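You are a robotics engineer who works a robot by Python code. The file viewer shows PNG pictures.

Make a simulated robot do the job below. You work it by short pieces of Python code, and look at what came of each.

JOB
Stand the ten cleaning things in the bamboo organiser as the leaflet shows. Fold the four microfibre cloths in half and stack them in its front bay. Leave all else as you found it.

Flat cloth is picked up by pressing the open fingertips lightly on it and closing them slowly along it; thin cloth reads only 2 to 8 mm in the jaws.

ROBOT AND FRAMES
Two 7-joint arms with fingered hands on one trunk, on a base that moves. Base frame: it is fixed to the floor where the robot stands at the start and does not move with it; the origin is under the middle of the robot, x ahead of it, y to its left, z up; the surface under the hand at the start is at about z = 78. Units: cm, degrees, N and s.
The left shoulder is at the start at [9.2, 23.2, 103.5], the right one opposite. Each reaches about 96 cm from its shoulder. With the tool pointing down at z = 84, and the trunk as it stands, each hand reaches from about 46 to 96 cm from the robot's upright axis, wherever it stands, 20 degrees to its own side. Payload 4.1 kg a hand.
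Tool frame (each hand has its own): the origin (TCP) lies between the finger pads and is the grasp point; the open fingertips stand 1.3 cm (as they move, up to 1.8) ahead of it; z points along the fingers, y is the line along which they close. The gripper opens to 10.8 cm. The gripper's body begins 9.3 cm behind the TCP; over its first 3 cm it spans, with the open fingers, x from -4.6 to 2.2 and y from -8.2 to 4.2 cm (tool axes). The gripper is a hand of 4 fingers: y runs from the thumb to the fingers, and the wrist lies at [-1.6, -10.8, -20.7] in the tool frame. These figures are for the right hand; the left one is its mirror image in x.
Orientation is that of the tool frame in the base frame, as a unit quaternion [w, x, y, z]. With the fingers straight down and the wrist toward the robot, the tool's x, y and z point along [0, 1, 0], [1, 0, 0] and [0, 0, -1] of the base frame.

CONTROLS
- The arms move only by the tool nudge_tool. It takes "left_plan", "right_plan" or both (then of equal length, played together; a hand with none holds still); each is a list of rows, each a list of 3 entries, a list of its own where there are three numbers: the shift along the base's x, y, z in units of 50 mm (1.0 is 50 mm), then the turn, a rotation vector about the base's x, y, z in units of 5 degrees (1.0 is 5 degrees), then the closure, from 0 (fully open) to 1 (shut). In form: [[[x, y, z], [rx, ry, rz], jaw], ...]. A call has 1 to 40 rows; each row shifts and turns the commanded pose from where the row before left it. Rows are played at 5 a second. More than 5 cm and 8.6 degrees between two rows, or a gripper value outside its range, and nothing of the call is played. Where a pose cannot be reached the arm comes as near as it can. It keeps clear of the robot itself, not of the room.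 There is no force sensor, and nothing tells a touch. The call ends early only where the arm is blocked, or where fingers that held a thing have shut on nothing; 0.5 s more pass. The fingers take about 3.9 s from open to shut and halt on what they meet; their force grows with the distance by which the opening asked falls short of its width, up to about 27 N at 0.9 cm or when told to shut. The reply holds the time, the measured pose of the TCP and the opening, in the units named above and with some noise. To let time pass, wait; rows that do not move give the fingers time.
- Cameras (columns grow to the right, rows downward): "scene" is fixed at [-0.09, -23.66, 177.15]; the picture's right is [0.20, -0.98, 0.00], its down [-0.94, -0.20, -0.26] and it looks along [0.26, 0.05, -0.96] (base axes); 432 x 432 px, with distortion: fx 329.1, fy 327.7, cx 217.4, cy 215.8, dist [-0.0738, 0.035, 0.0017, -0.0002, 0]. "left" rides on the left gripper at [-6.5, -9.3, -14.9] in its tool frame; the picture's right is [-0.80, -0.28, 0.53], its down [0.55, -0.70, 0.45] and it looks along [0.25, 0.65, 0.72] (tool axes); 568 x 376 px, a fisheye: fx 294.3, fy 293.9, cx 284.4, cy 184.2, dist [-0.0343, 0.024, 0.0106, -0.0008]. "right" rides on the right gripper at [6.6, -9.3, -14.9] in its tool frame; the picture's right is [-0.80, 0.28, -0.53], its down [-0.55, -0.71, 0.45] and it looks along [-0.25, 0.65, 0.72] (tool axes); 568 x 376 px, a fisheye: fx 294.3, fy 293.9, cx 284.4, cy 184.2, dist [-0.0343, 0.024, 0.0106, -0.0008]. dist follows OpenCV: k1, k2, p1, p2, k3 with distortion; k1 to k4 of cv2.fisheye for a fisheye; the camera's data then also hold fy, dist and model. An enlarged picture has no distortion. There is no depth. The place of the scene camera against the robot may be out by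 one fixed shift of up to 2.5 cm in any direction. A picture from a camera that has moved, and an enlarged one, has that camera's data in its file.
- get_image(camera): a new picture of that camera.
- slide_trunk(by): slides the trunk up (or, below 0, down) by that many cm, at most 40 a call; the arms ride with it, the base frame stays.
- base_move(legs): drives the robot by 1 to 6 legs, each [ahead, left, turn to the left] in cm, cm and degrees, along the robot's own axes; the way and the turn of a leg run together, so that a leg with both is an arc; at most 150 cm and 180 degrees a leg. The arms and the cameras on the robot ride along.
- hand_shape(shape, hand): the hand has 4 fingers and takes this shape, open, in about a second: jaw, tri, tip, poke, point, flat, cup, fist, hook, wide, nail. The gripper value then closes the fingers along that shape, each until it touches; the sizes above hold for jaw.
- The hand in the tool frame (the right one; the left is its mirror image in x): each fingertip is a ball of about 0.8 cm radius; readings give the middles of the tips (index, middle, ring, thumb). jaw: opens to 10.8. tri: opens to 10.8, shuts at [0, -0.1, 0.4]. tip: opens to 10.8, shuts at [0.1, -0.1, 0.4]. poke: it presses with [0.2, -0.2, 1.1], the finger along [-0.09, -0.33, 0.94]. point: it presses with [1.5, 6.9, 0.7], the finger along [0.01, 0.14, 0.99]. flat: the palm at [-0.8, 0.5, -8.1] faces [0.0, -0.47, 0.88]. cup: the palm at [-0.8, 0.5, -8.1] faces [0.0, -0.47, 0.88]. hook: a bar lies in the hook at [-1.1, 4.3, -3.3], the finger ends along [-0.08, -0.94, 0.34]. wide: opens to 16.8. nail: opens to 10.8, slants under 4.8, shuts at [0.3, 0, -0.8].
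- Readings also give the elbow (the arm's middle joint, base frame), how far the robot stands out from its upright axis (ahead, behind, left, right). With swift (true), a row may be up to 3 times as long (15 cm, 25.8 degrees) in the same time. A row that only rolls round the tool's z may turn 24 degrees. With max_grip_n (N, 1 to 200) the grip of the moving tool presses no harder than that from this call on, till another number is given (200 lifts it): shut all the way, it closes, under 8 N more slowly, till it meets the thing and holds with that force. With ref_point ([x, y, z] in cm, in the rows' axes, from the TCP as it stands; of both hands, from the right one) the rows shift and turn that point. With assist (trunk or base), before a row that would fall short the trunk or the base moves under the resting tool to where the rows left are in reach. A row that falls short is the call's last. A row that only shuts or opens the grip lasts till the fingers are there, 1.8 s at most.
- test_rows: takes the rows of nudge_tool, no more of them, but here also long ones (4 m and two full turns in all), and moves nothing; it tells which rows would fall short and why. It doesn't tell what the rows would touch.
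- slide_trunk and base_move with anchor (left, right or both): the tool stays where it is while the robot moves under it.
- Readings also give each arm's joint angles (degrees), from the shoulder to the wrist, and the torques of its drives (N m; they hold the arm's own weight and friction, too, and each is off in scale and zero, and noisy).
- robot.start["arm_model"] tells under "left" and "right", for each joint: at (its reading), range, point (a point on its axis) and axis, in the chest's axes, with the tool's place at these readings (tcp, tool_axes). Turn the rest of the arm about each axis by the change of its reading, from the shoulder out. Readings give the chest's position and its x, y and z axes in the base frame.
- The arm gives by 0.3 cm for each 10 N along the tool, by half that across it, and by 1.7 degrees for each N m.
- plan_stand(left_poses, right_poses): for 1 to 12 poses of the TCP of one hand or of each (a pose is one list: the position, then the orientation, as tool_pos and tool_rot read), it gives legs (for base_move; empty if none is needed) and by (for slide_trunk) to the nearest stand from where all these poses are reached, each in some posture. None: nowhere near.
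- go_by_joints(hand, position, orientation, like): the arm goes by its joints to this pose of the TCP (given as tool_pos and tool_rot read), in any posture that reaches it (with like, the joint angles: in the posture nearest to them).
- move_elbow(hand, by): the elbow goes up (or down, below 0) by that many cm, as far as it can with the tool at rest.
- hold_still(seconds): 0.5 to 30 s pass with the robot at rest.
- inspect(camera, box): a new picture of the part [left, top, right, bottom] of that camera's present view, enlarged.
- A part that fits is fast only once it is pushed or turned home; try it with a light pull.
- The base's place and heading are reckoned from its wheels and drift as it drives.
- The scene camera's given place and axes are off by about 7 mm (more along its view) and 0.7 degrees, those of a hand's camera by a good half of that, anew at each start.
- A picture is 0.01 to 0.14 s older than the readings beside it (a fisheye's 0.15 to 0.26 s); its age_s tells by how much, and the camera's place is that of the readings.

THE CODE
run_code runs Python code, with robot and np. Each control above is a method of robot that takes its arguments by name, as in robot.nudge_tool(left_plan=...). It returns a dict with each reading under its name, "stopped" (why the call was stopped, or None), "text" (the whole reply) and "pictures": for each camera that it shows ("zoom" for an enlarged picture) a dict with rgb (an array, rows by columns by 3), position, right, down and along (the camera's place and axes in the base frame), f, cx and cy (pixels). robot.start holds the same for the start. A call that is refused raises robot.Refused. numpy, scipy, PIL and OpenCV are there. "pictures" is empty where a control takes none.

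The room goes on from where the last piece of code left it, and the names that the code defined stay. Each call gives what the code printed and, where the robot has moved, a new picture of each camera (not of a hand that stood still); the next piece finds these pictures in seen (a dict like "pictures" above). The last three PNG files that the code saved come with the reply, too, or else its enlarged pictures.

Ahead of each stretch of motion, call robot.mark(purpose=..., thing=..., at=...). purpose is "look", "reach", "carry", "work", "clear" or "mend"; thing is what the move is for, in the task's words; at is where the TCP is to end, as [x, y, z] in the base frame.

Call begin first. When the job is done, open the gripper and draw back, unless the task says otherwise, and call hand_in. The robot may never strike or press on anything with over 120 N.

Request:
begin()

```text
The code runs in /workdir/runs/start0.
time: 0.0
left_tool_pos: [55.92, -5.42, 98.04]
left_tool_rot: [-0.002, 0.707, 0.708, -0.001]
left_opening: 10.76
left_shape: jaw
left_fingertips: [[-0.9, 6.2, 0.39], [0.99, 6.18, 0.37], [2.86, 6.23, 0.08], [0.74, -6.15, 0.25]]
left_joint angles: [95.1, 31.8, -52.4, 98.0, -116.0, 105.7, -102.8]
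left_joint torques: [23.54, 7.79, 9.34, -1.81, 0.0, -0.16, 0.04]
left_elbow: [46.5, 28.6, 110.7]
right_tool_pos: [33.74, -46.05, 102.68]
right_tool_rot: [-0.001, 0.707, 0.707, 0.0]
right_opening: 10.78
right_shape: jaw
right_fingertips: [[0.84, 6.19, 0.4], [-0.93, 6.24, 0.41], [-2.82, 6.15, 0.02], [-0.69, -6.15, 0.21]]
right_joint angles: [-11.3, 82.9, 63.8, 118.9, -84.4, 105.1, -158.5]
right_joint torques: [4.36, 20.71, 6.31, -2.47, 0.35, -0.61, 0.06]
right_elbow: [5.4, -62.3, 99.4]
trunk travel left (down, up): [-51.9, 42.1]
robot x, y, heading: [-0.25, 0.26, -0.2]
stands out: [64.0, 29.0, 35.0, 69.0]
chest position: [0.3, -0.21, 101.24]
chest axes: [[1.0, 0.0, -0.003], [0.0, 1.0, 0.0021], [0.003, -0.0021, 1.0]]
at 0 s; pictures: scene, right, left
```

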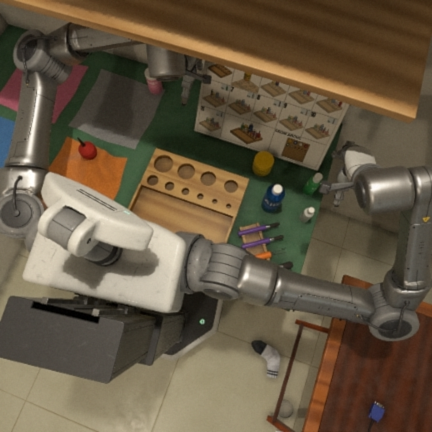

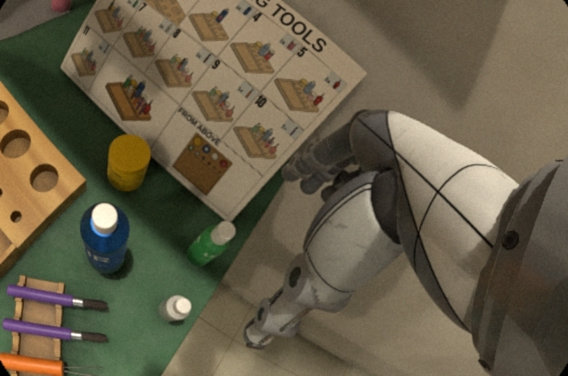

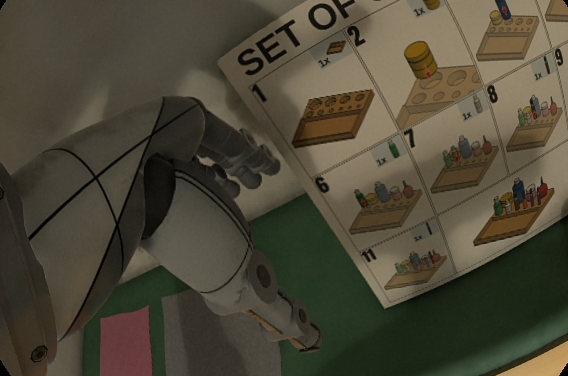

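```python
from PIL import Image
import cv2, json
def save(p,name,scale=1):
    im=Image.fromarray(p['rgb'])
    if scale!=1: im=im.resize((int(im.width*scale),int(im.height*scale)),Image.LANCZOS)
    im.save(name)
print(robot.start.keys())
for k,p in robot.start['pictures'].items():
    print(k,{a:(b if a!='rgb' else b.shape) for a,b in p.items()})
print(robot.start['arm_model'])
r=robot.inspect(camera='scene',box=[190,50,360,220]); print(r['text']); print({a:(b if a!='rgb' else b.shape) for a,b in r['pictures']['zoom'].items()})
r=robot.inspect(camera='right',box=[50,0,380,230])
r=robot.inspect(camera='left',box=[220,0,568,320])
```

```text
dict_keys(['stopped', 'text', 'time', 'left_tool_pos', 'left_tool_rot', 'left_opening', 'left_shape', 'left_fingertips', 'left_joint angles', 'left_joint torques', 'left_elbow', 'right_tool_pos', 'right_tool_rot', 'right_opening', 'right_shape', 'right_fingertips', 'right_joint angles', 'right_joint torques', 'right_elbow', 'trunk travel left (down, up)', 'robot x, y, heading', 'stands out', 'chest position', 'chest axes', 'pictures', 'arm_model'])
scene {'position': array([-9.0000e-02, -2.3660e+01,  1.7715e+02]), 'right': array([ 0.2038, -0.979 ,  0.    ]), 'down': array([-0.944 , -0.1965, -0.2649]), 'along': array([ 0.2594,  0.054 , -0.9643]), 'f': 329.1, 'cx': 217.4, 'cy': 215.8, 'fy': 327.7, 'dist': array([-0.0738,  0.035 ,  0.0017, -0.0002,  0.    ]), 'model': 'radial', 'age_s': 0.025, 'rgb': (432, 432, 3)}
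right {'position': array([ 24.43, -39.57, 117.52]), 'right': array([ 0.2823, -0.7979,  0.5326]), 'down': array([-0.7061, -0.5486, -0.4477]), 'along': array([ 0.6493, -0.2497, -0.7183]), 'f': 294.3, 'cx': 284.4, 'cy': 184.2, 'fy': 293.9, 'dist': array([-0.0343,  0.024 ,  0.0106, -0.0008]), 'model': 'fisheye', 'age_s': 0.258, 'rgb': (376, 568, 3)}
left {'position': array([ 46.69, -12.02, 113.06]), 'right': array([-0.2837, -0.7977, -0.5321]), 'down': array([-0.7061,  0.5492, -0.4469]), 'along': array([ 0.6487,  0.249 , -0.7191]), 'f': 294.3, 'cx': 284.4, 'cy': 184.2, 'fy': 293.9, 'dist': array([-0.0343,  0.024 ,  0.0106, -0.0008]), 'model': 'fisheye', 'age_s': 0.162, 'rgb': (376, 568, 3)}
{'left': {'at': [95.08, 31.76, -52.36, 98.04, -115.99, 105.75, -102.83], 'range': [[-66.0, 170.0], [-23.0, 147.0], [-147.0, 147.0], [2.0, 144.0], [-164.0, 164.0], [-115.0, 115.0], [-172.0, 172.0]], 'point': [[6.7, 16.78, 0.02], [8.86, 23.44, 2.27], [19.92, 25.91, 4.09], [46.2, 28.8, 9.53], [49.35, 19.16, 13.86], [44.44, -3.35, 17.84], [47.77, -3.36, 13.46]], 'axis': [[0.0009, -0.956, -0.2935], [-0.0915, -0.2924, 0.9519], [-0.9636, -0.2154, -0.1587], [0.226, -0.3375, -0.9138], [-0.007, 0.9375, -0.348], [0.7766, 0.2243, 0.5887], [-0.6044, 0.0017, 0.7967]], 'slides': [False, False, False, False, False, False, False], 'tcp': [55.33, -5.01, -2.82], 'tool_axes': [[-0.0009, 1.0, -0.0028], [1.0, 0.0009, 0.0032], [0.0032, -0.0028, -1.0]]}, 'right': {'at': [-11.31, 82.94, 63.8, 118.87, -84.43, 105.15, -158.47], 'range': [[-66.0, 170.0], [-23.0, 147.0], [-147.0, 147.0], [2.0, 144.0], [-164.0, 164.0], [-115.0, 115.0], [-172.0, 172.0]], 'point': [[6.7, -16.35, 0.08], [6.27, -23.7, 0.14], [5.35, -35.08, -1.16], [5.06, -62.06, -1.7], [11.62, -61.24, 7.13], [22.2, -47.18, 22.51], [25.53, -47.19, 18.13]],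 'axis': [[-0.0009, -0.9547, 0.2975], [-0.9811, 0.0583, 0.1843], [-0.0802, -0.9903, -0.1134], [-0.8026, -0.0033, 0.5965], [0.5563, 0.3565, 0.7506], [-0.292, 0.9296, -0.225], [0.6055, -0.0024, -0.7958]], 'slides': [False, False, False, False, False, False, False], 'tcp': [33.12, -45.62, 1.86], 'tool_axes': [[0.0, 1.0, -0.003], [1.0, 0.0, 0.0047], [0.0047, -0.003, -1.0]]}}
2.46 times; it has an f, cx and cy of its own
{'position': array([-9.0000e-02, -2.3660e+01,  1.7715e+02]), 'right': array([ 0.2038, -0.979 ,  0.    ]), 'down': array([-0.944 , -0.1965, -0.2649]), 'along': array([ 0.2594,  0.054 , -0.9643]), 'f': 808.0, 'cx': 69.9, 'cy': 421.7, 'age_s': 0.025, 'rgb': (432, 432, 3)}
at 0 s; pictures: 002_zoom.png, 003_zoom.png, 004_zoom.png
```

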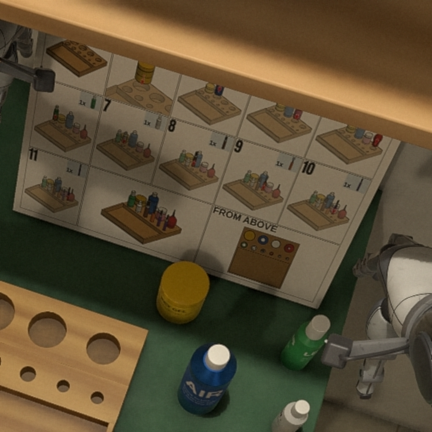

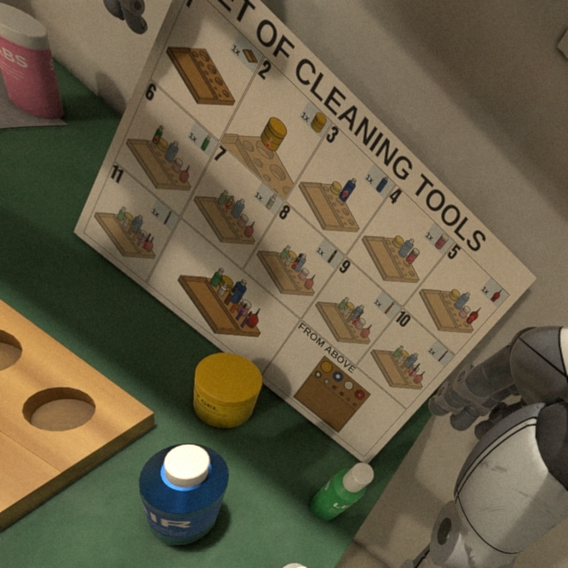

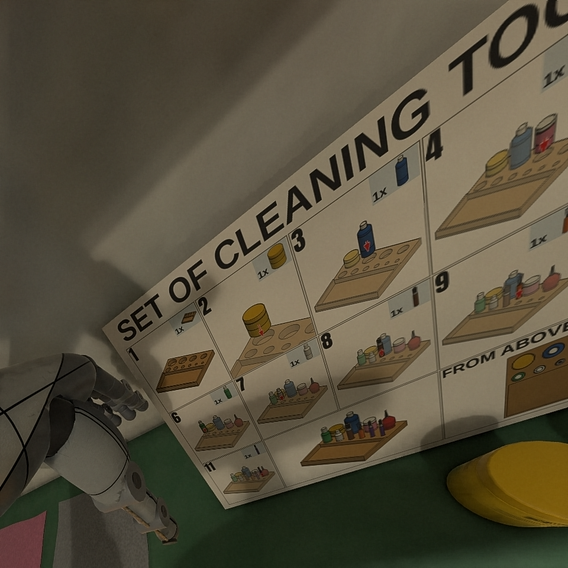

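```python
def zoom(cam,box,name=None,scale=2,gain=1.0):
    r=robot.inspect(camera=cam,box=[int(b) for b in box]); p=r['pictures']['zoom']
    if name:
        a=np.clip(p['rgb'].astype(float)*gain,0,255).astype(np.uint8)
        im=Image.fromarray(a); im=im.resize((int(im.width*scale),int(im.height*scale)),Image.LANCZOS); im.save(name)
    return p
p=zoom('right',[165,115,240,200],'a.png',1.6,1.6)
p=zoom('scene',[270,125,325,175],'b.png',2,1.6)
p=zoom('left',[460,160,568,260],'c.png',1.6,2)
```

```text
at 0 s; pictures: a.png, b.png, c.png
```

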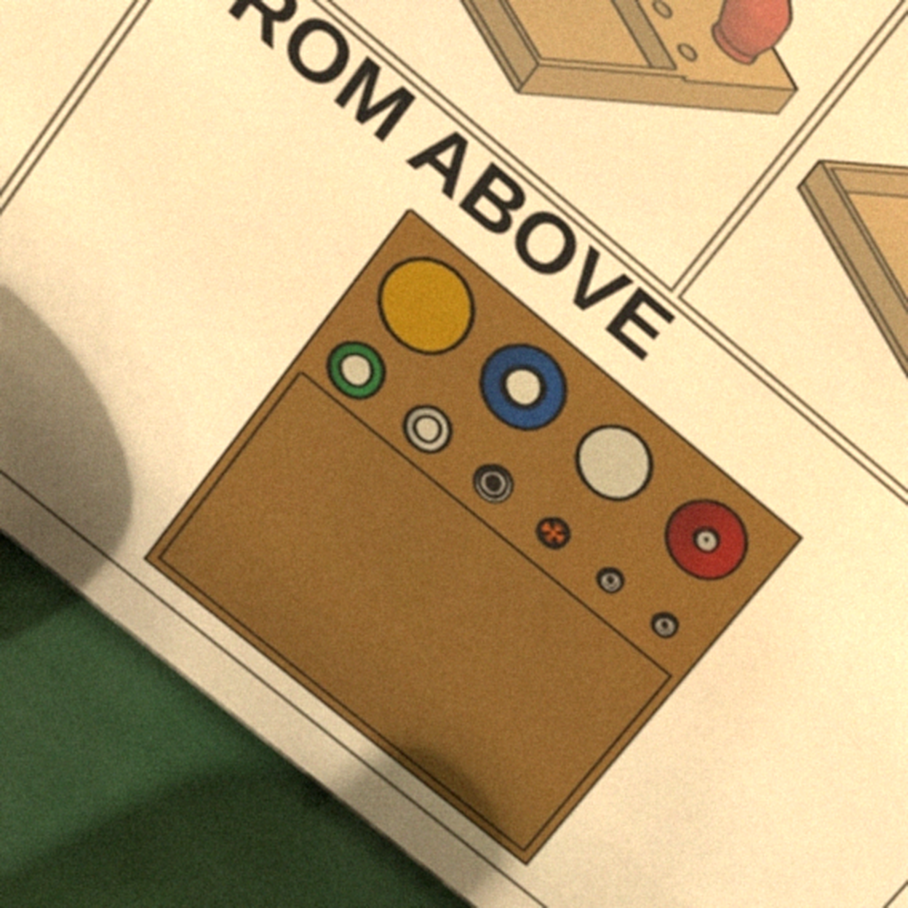

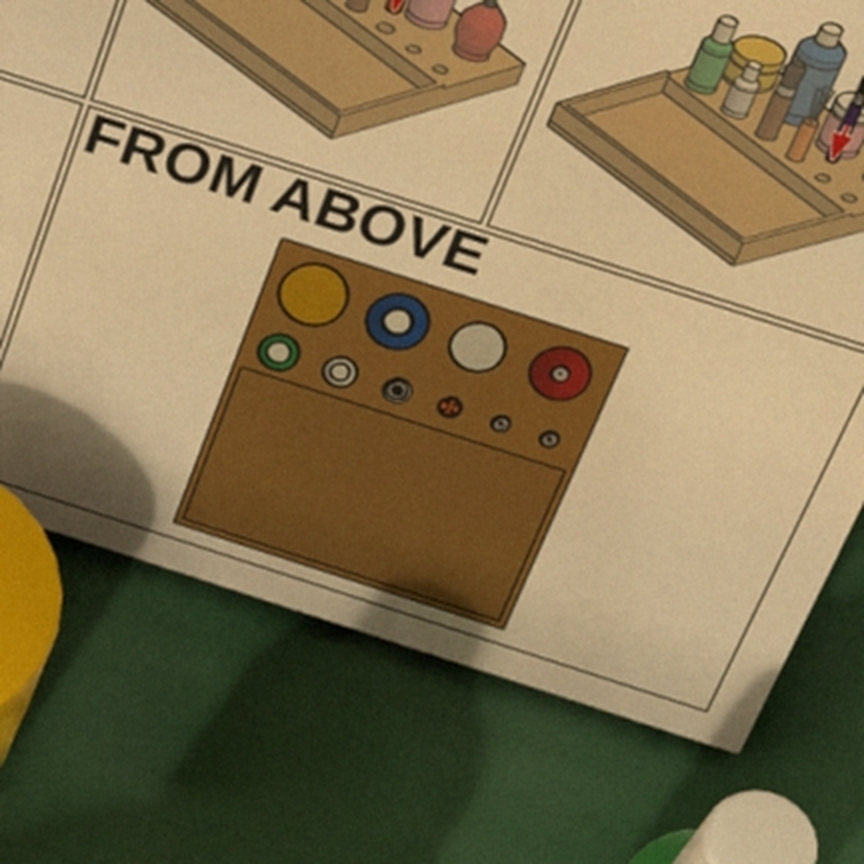

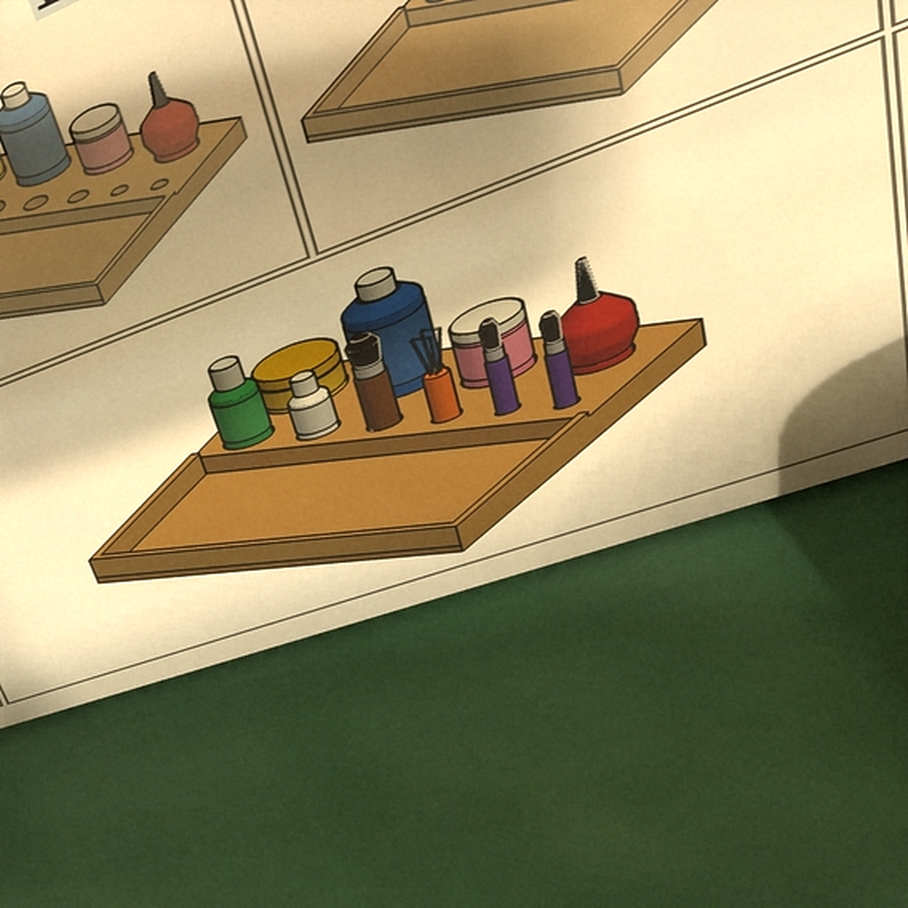

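```python
p=zoom('left',[240,0,440,160],'a.png',1.6,2)
p=zoom('left',[420,0,568,150],'b.png',1.6,2)
p=zoom('right',[180,0,360,180],'c.png',1.8,1.5)
```

```text
at 0 s; pictures: a.png, b.png, c.png
```

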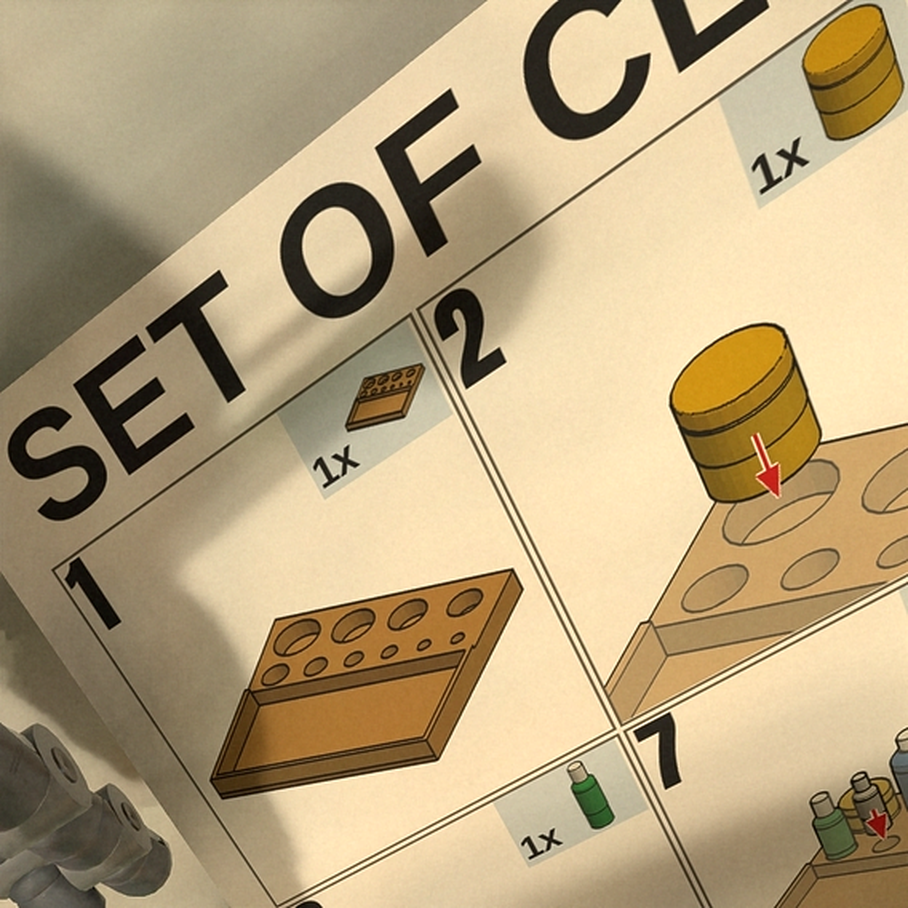

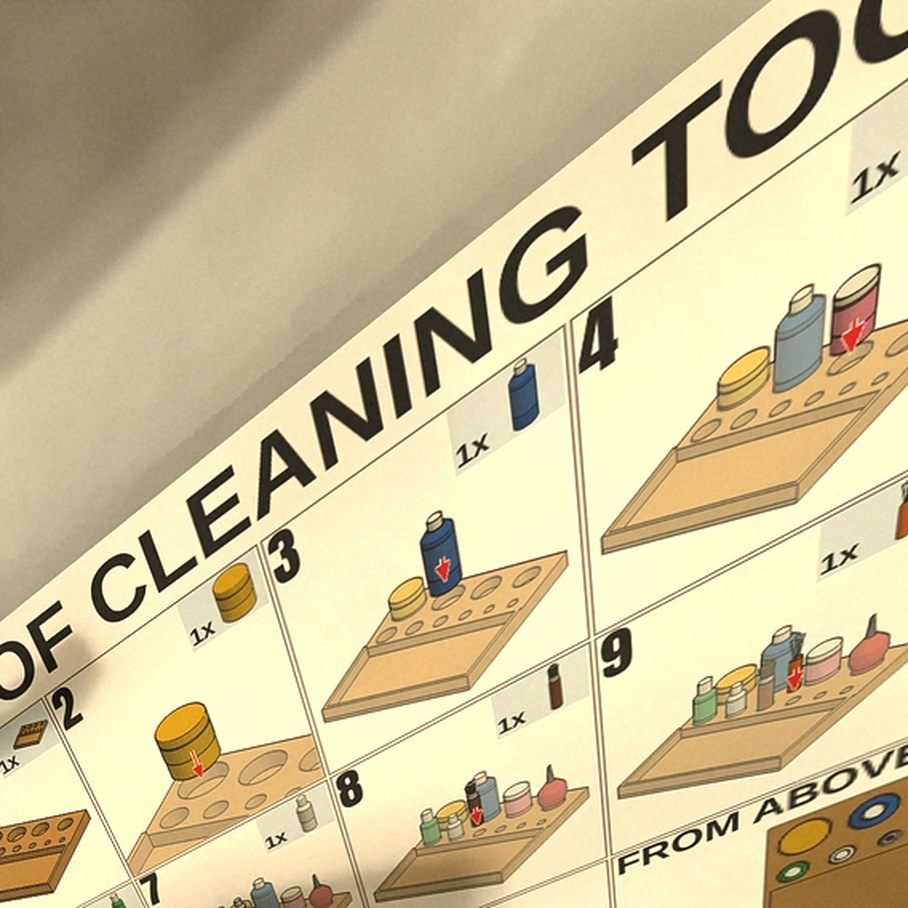

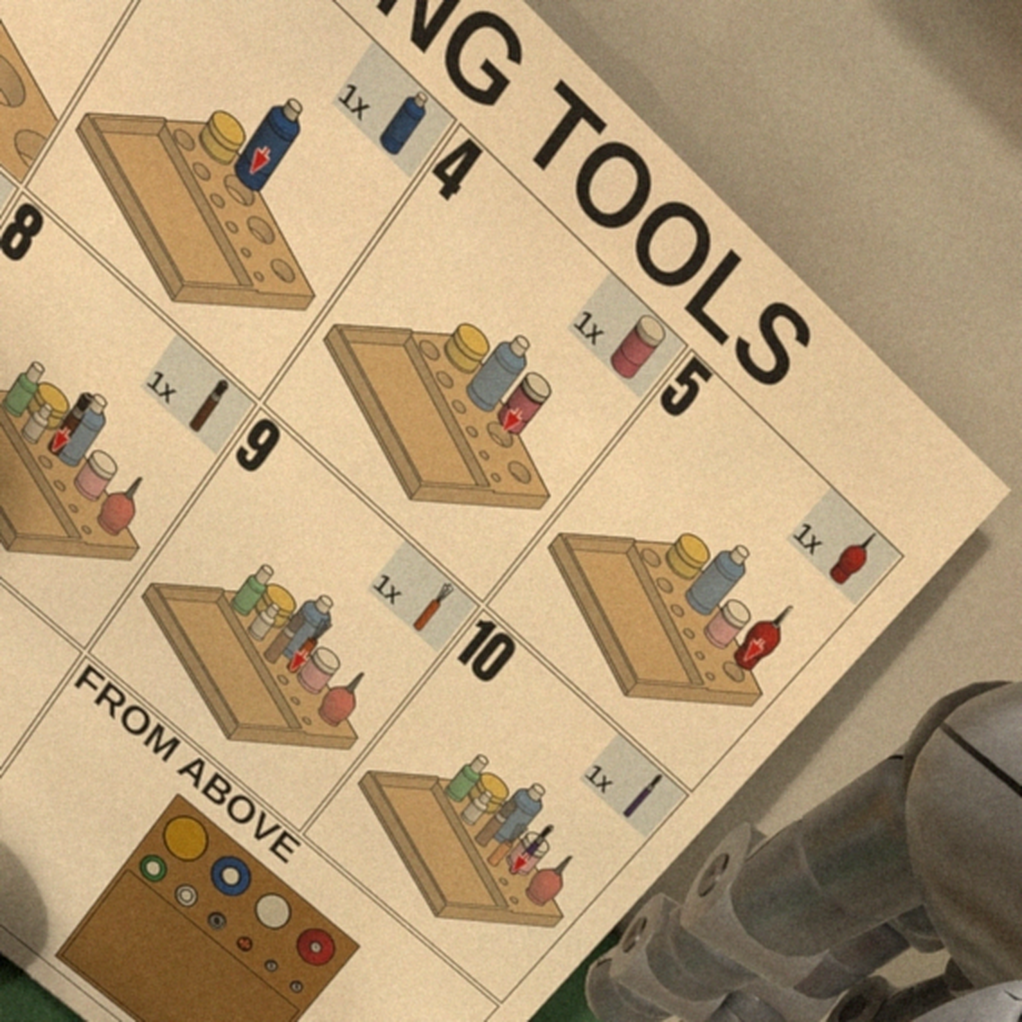

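```python
p=zoom('scene',[0,30,190,220],'a.png',2.2,1.5)
p=zoom('scene',[115,130,265,280],'b.png',2.2,1.3)
p=zoom('scene',[215,140,365,290],'c.png',2.2,1.5)
```

```text
at 0 s; pictures: a.png, b.png, c.png
```

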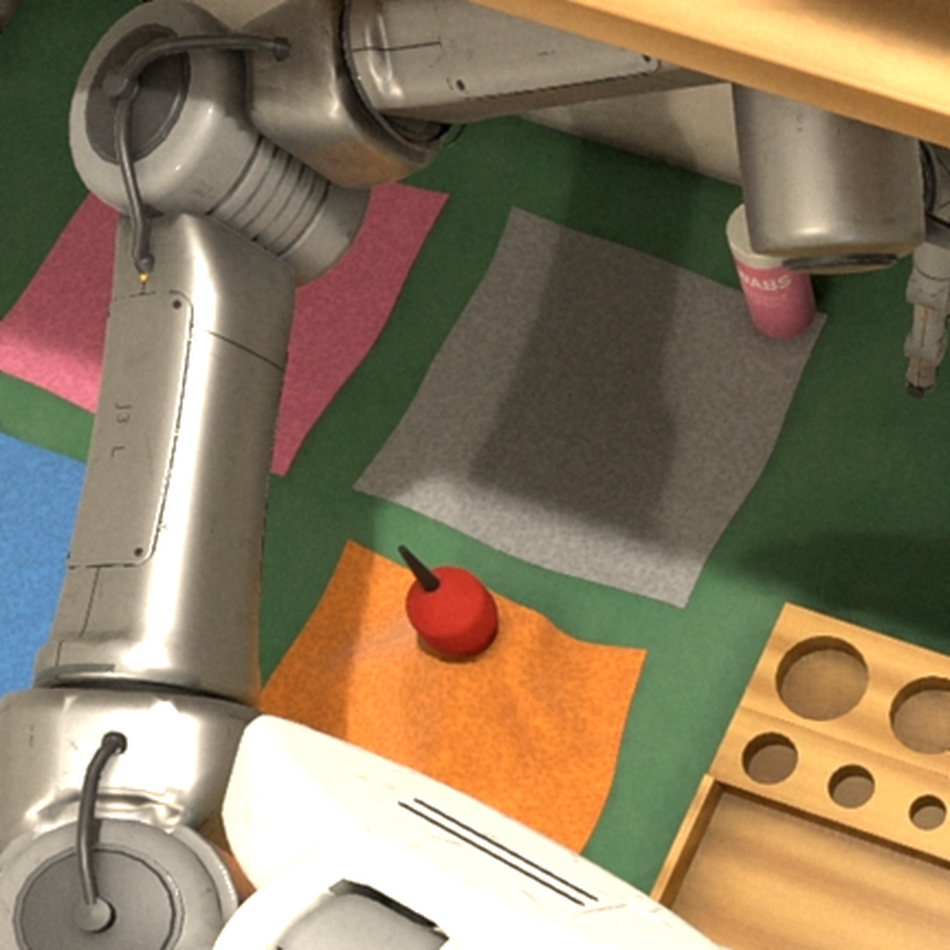

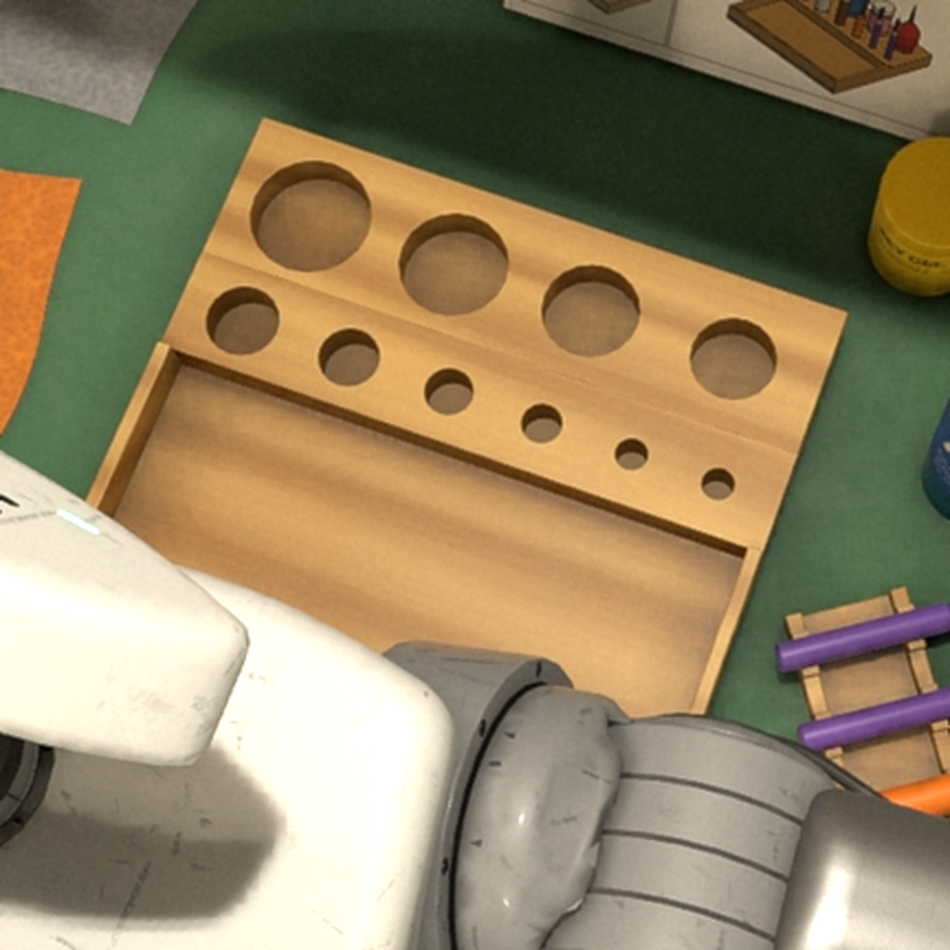

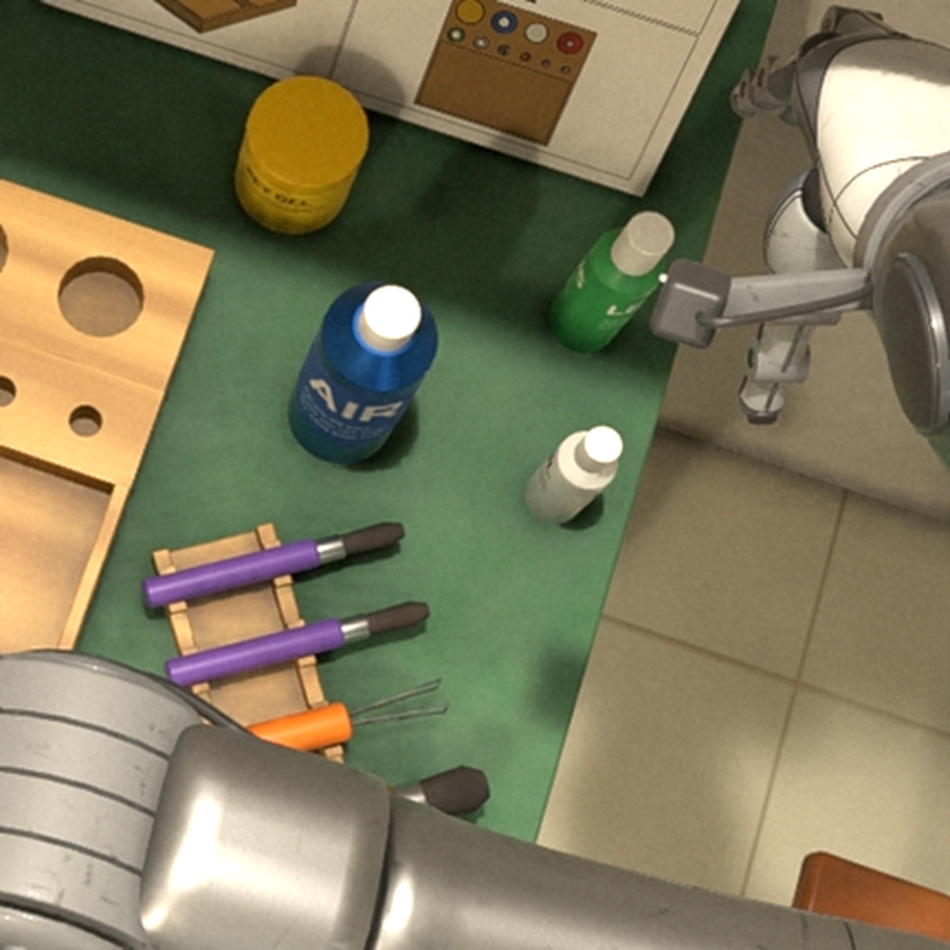

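```python
from scipy.spatial.transform import Rotation as Rot
np.set_printoptions(precision=2,suppress=True,linewidth=160)
def camR(p): return np.array([p['right'],p['down'],p['along']],float)
def ray(p,uv):
    uv=np.array(uv,float).reshape(-1,1,2)
    K=np.array([[p['f'],0,p['cx']],[0,p.get('fy',p['f']),p['cy']],[0,0,1.]])
    m=p.get('model')
    if m=='fisheye': n=cv2.fisheye.undistortPoints(uv,K,np.array(p['dist'],float))
    elif m=='radial': n=cv2.undistortPoints(uv,K,np.array(p['dist'],float))
    else: n=cv2.undistortPoints(uv,K,None)
    n=n.reshape(-1,2); d=np.c_[n,np.ones(len(n))]@camR(p)
    d/=np.linalg.norm(d,axis=1)[:,None]
    return d if len(d)>1 else d[0]
def onz(p,uv,z):
    d=ray(p,uv); o=np.array(p['position'],float)
    if d.ndim==1: return o+d*(z-o[2])/d[2]
    return o+d*((z-o[2])/d[:,2])[:,None]
def proj(p,X):
    X=np.array(X,float); sh=X.shape; X=X.reshape(-1,3)
    c=(X-np.array(p['position']))@camR(p).T
    m=p.get('model'); fy=p.get('fy',p['f'])
    if m=='fisheye':
        r=np.hypot(c[:,0],c[:,1])+1e-9; th=np.arctan2(r,c[:,2]); k=p['dist']
        td=th*(1+k[0]*th**2+k[1]*th**4+k[2]*th**6+k[3]*th**8)
        u=c[:,0]/r*td; v=c[:,1]/r*td
    else:
        u=c[:,0]/c[:,2]; v=c[:,1]/c[:,2]
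        if m=='radial':
            k=p['dist']; r2=u*u+v*v; s=1+k[0]*r2+k[1]*r2**2+k[4]*r2**3
            u,v=u*s+2*k[2]*u*v+k[3]*(r2+2*u*u), v*s+k[2]*(r2+2*v*v)+2*k[3]*u*v
    return np.stack([p['f']*u+p['cx'],fy*v+p['cy']],-1).reshape(sh[:-1]+(2,))
def tri(obs):
    A=np.zeros((3,3)); b=np.zeros(3); L=[]
    for p,uv in obs:
        d=ray(p,uv); o=np.array(p['position']); M=np.eye(3)-np.outer(d,d); A+=M; b+=M@o; L.append((o,M))
    X=np.linalg.solve(A,b)
    return X,np.array([np.linalg.norm(M@(X-o)) for o,M in L])
def ortho(p,z,xr,yr,ppc=10,name=None,gain=1.0,grid=5):
    xs=np.arange(xr[1],xr[0],-1/ppc); ys=np.arange(yr[1],yr[0],-1/ppc)
    Y,X=np.meshgrid(ys,xs); P=np.stack([X,Y,np.full_like(X,z)],-1)
    uv=proj(p,P).astype(np.float32)
    im=cv2.remap(p['rgb'],uv[...,0],uv[...,1],cv2.INTER_CUBIC)
    im=np.clip(im.astype(float)*gain,0,255).astype(np.uint8).copy()
    if grid:
        ov=im.copy()
        for x in np.arange(np.ceil(xr[0]/grid)*grid,xr[1],grid):
            v=int(round((xr[1]-x)*ppc)); cv2.line(ov,(0,v),(im.shape[1],v),(255,255,255),1)
        for y in np.arange(np.ceil(yr[0]/grid)*grid,yr[1],grid):
            u=int(round((yr[1]-y)*ppc)); cv2.line(ov,(u,0),(u,im.shape[0]),(255,255,255),1)
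        im=cv2.addWeighted(ov,0.25,im,0.75,0)
        for x in np.arange(np.ceil(xr[0]/grid)*grid,xr[1],grid):
            cv2.putText(im,'%g'%x,(2,int((xr[1]-x)*ppc)+4),0,0.4,(255,255,0),1)
        for y in np.arange(np.ceil(yr[0]/grid)*grid,yr[1],grid):
            cv2.putText(im,'%g'%y,(int((yr[1]-y)*ppc)-10,12),0,0.4,(255,255,0),1)
    if name: Image.fromarray(im).save(name)
    return im
S0=robot.start['pictures']['scene']; R0=robot.start['pictures']['right']; L0=robot.start['pictures']['left']
ortho(S0,78,(-10,80),(-65,65),8,'a.png',1.4)
ortho(R0,78,(0,60),(-60,0),14,'b.png',1.4)
save(S0,'c.png',2.5)
```

```text
at 0 s; pictures: a.png, b.png, c.png
```

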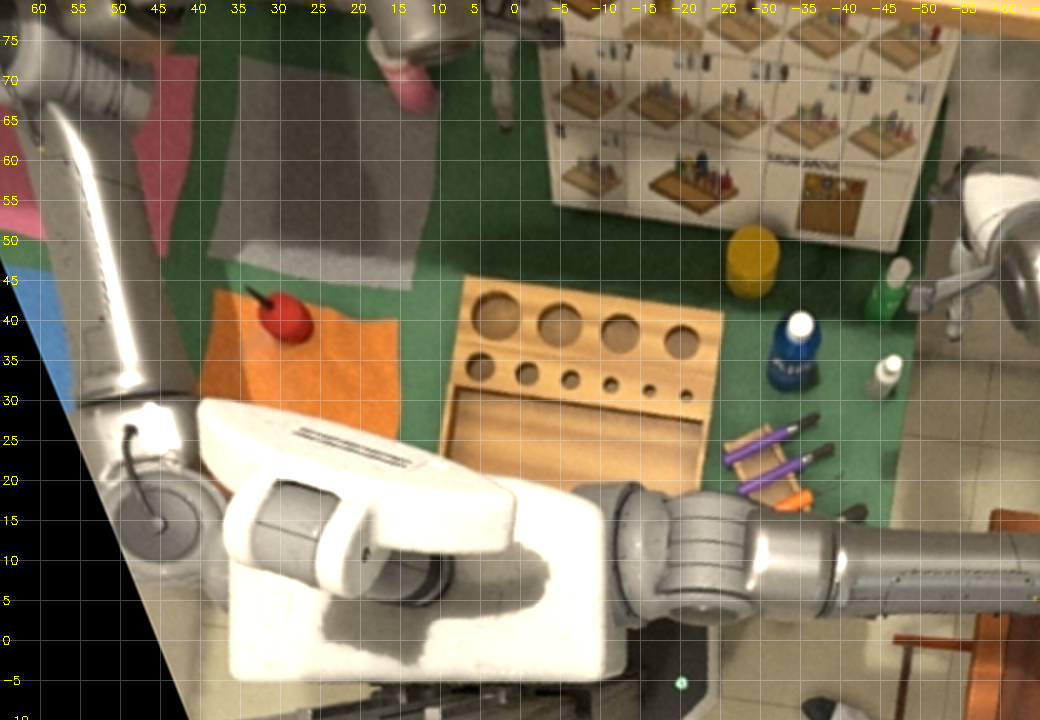

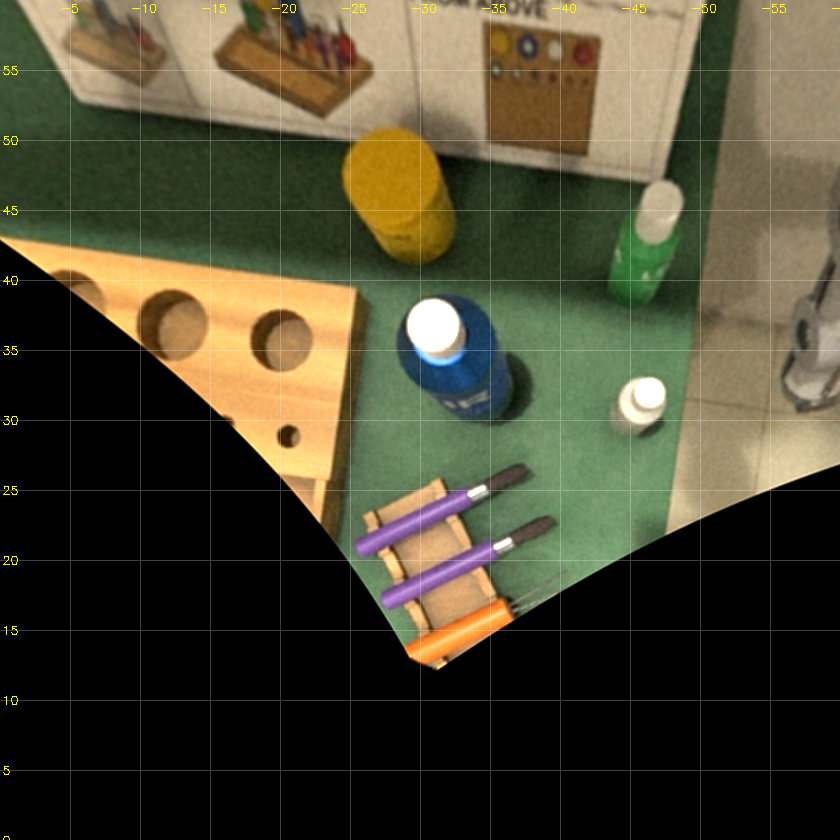

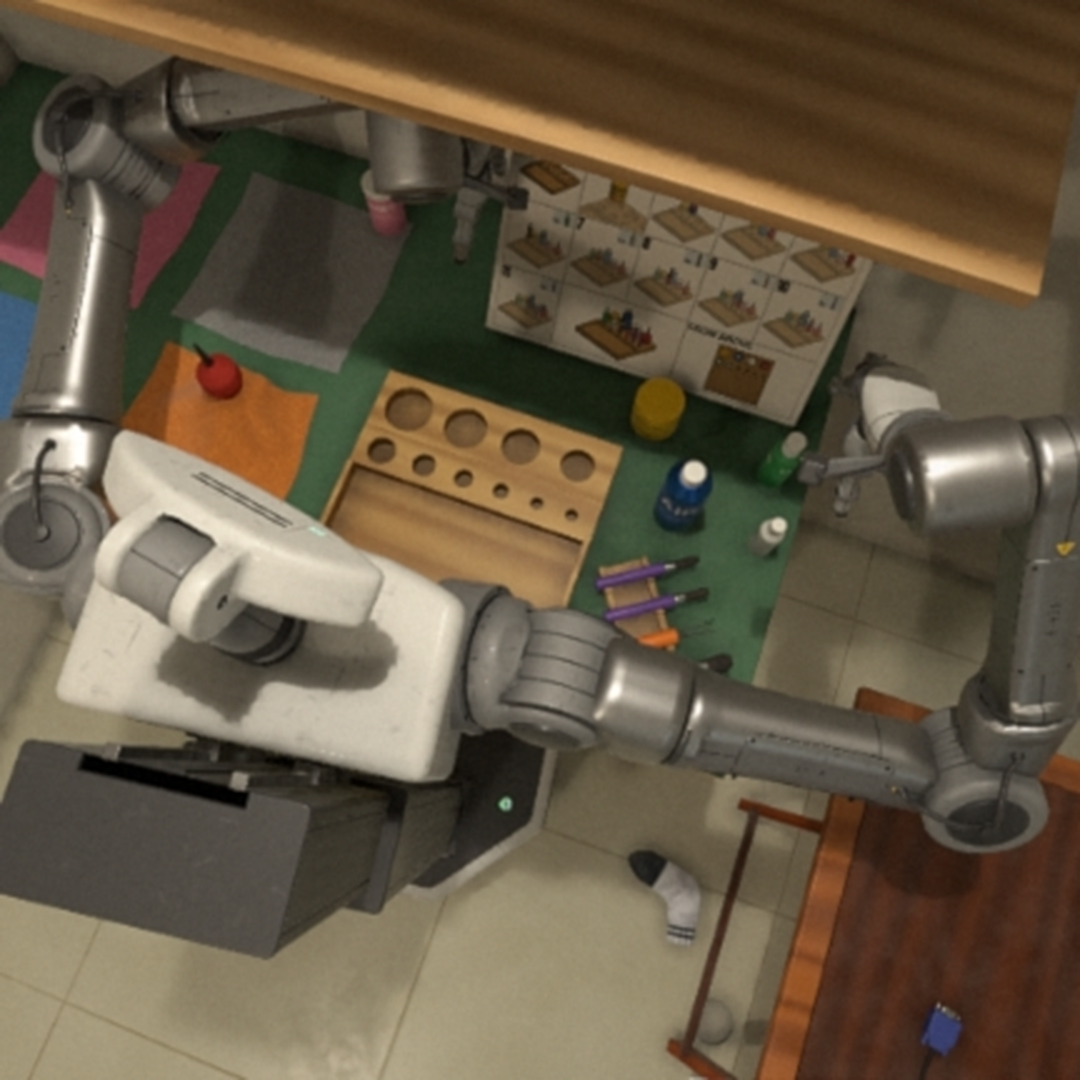

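```python
for z in (120,125,130,135,140,145,150):
    print(z,onz(S0,[414,118],z),onz(S0,[200,55],z),onz(S0,[20,1],z))
print('floor',onz(S0,[[0,431],[100,431],[200,431],[300,431],[265,360],[270,415],[297,322],[220,330],[170,358]],0))
print('side table',onz(S0,[[345,277],[305,431],[270,418],[297,322]],75))
p=zoom('scene',[330,40,432,142],'a.png',1.6,1.3)
p=zoom('left',[0,0,300,376],'b.png',1.5,2)
p=zoom('right',[300,0,568,200],'c.png',1.5,1.5)
```

```text
120 [ 43.64 -55.22 120.  ] [ 49.42  -9.58 120.  ] [ 56.68  34.7  120.  ]
125 [ 39.82 -52.46 125.  ] [ 45.09 -10.81 125.  ] [ 51.71  29.6  125.  ]
130 [ 35.99 -49.7  130.  ] [ 40.76 -12.04 130.  ] [ 46.75  24.49 130.  ]
135 [ 32.16 -46.94 135.  ] [ 36.43 -13.27 135.  ] [ 41.78  19.38 135.  ]
140 [ 28.34 -44.18 140.  ] [ 32.09 -14.51 140.  ] [ 36.81  14.28 140.  ]
145 [ 24.51 -41.42 145.  ] [ 27.76 -15.74 145.  ] [ 31.85   9.17 145.  ]
150 [ 20.69 -38.65 150.  ] [ 23.43 -16.97 150.  ] [ 26.88   4.07 150.  ]
floor [[-80.84  67.84   0.  ]
 [-70.27  19.86   0.  ]
 [-59.96 -27.56   0.  ]
 [-50.33 -74.97   0.  ]
 [-21.58 -52.64   0.  ]
 [-46.16 -59.47   0.  ]
 [ -0.03 -65.73   0.  ]
 [-11.85 -27.47   0.  ]
 [-30.39  -5.55   0.  ]]
side table [[ 16.15 -60.66  75.  ]
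 [-28.79 -54.62  75.  ]
 [-27.42 -44.44  75.  ]
 [ -0.05 -47.92  75.  ]]
at 0 s; pictures: a.png, b.png, c.png
```

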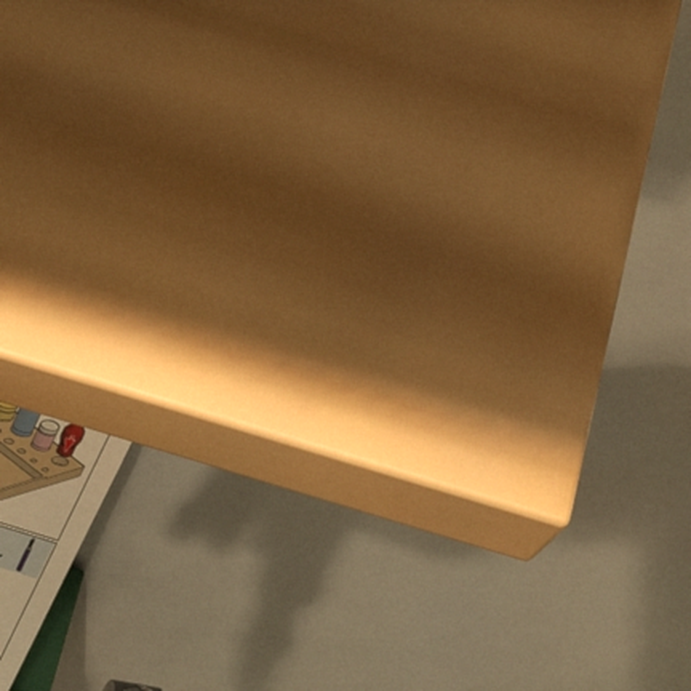

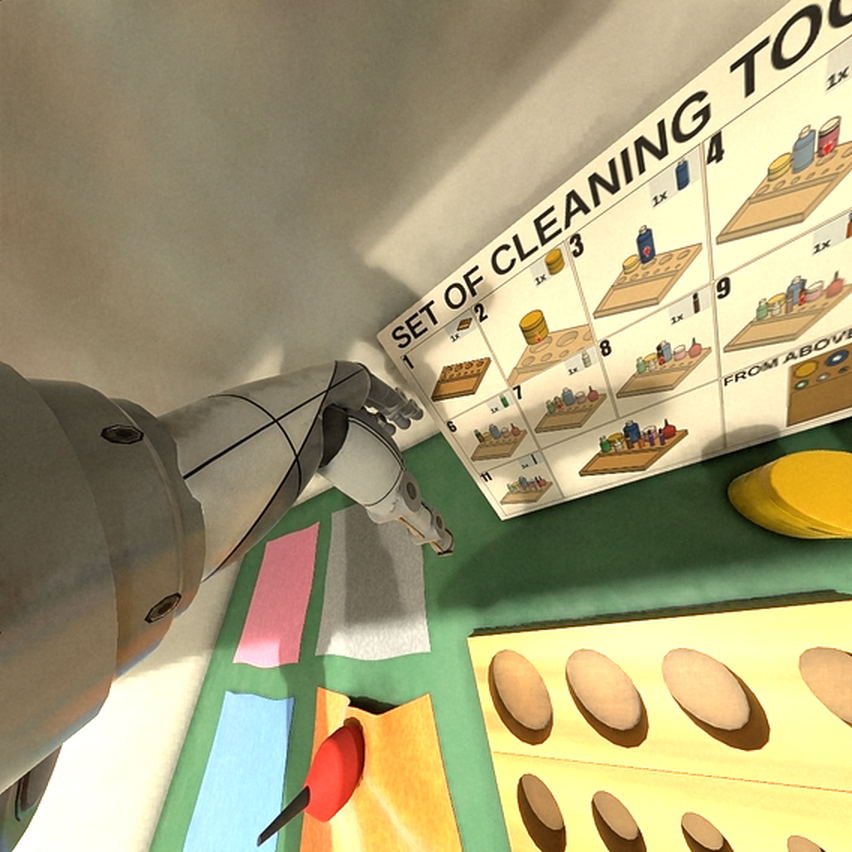

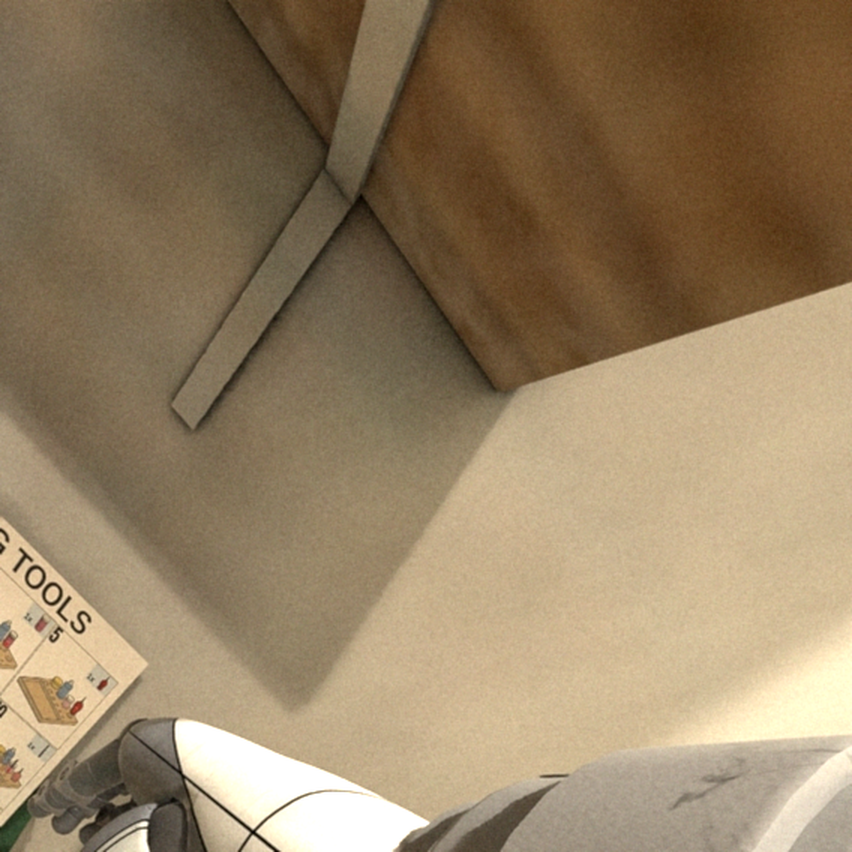

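```python
ps=zoom('scene',[330,40,432,142]); pl=zoom('left',[0,0,300,376]); pr=zoom('right',[300,0,568,200])
d1=ray(pr,np.array([505,390])/1.5); d2=ray(pr,np.array([851,283])/1.5); n=np.cross(d1,d2)
ds=ray(ps,np.array([527,558])/1.6); t=(pr['position']-ps['position'])@n/(ds@n); C=ps['position']+t*ds; print('shelf corner',C)
print('rear corner',onz(pr,np.array([505,390])/1.5,C[2]),onz(pr,np.array([228,0])/1.5,C[2]))
print('bracket',onz(pr,np.array([345,185])/1.5,C[2]))
ortho(pl,78,(20,95),(-40,100),7,'a.png',1.5)
p=zoom('right',[0,150,250,376],'b.png',1.5,1.2)
p=zoom('left',[100,250,400,376],'c.png',1.5,1.2)
```

```text
shelf corner [ 36.28 -49.98 128.05]
rear corner [ 66.81 -54.25 128.05] [ 71.51 -29.07 128.05]
bracket [ 71.16 -39.43 128.05]
at 0 s; pictures: a.png, b.png, c.png
```

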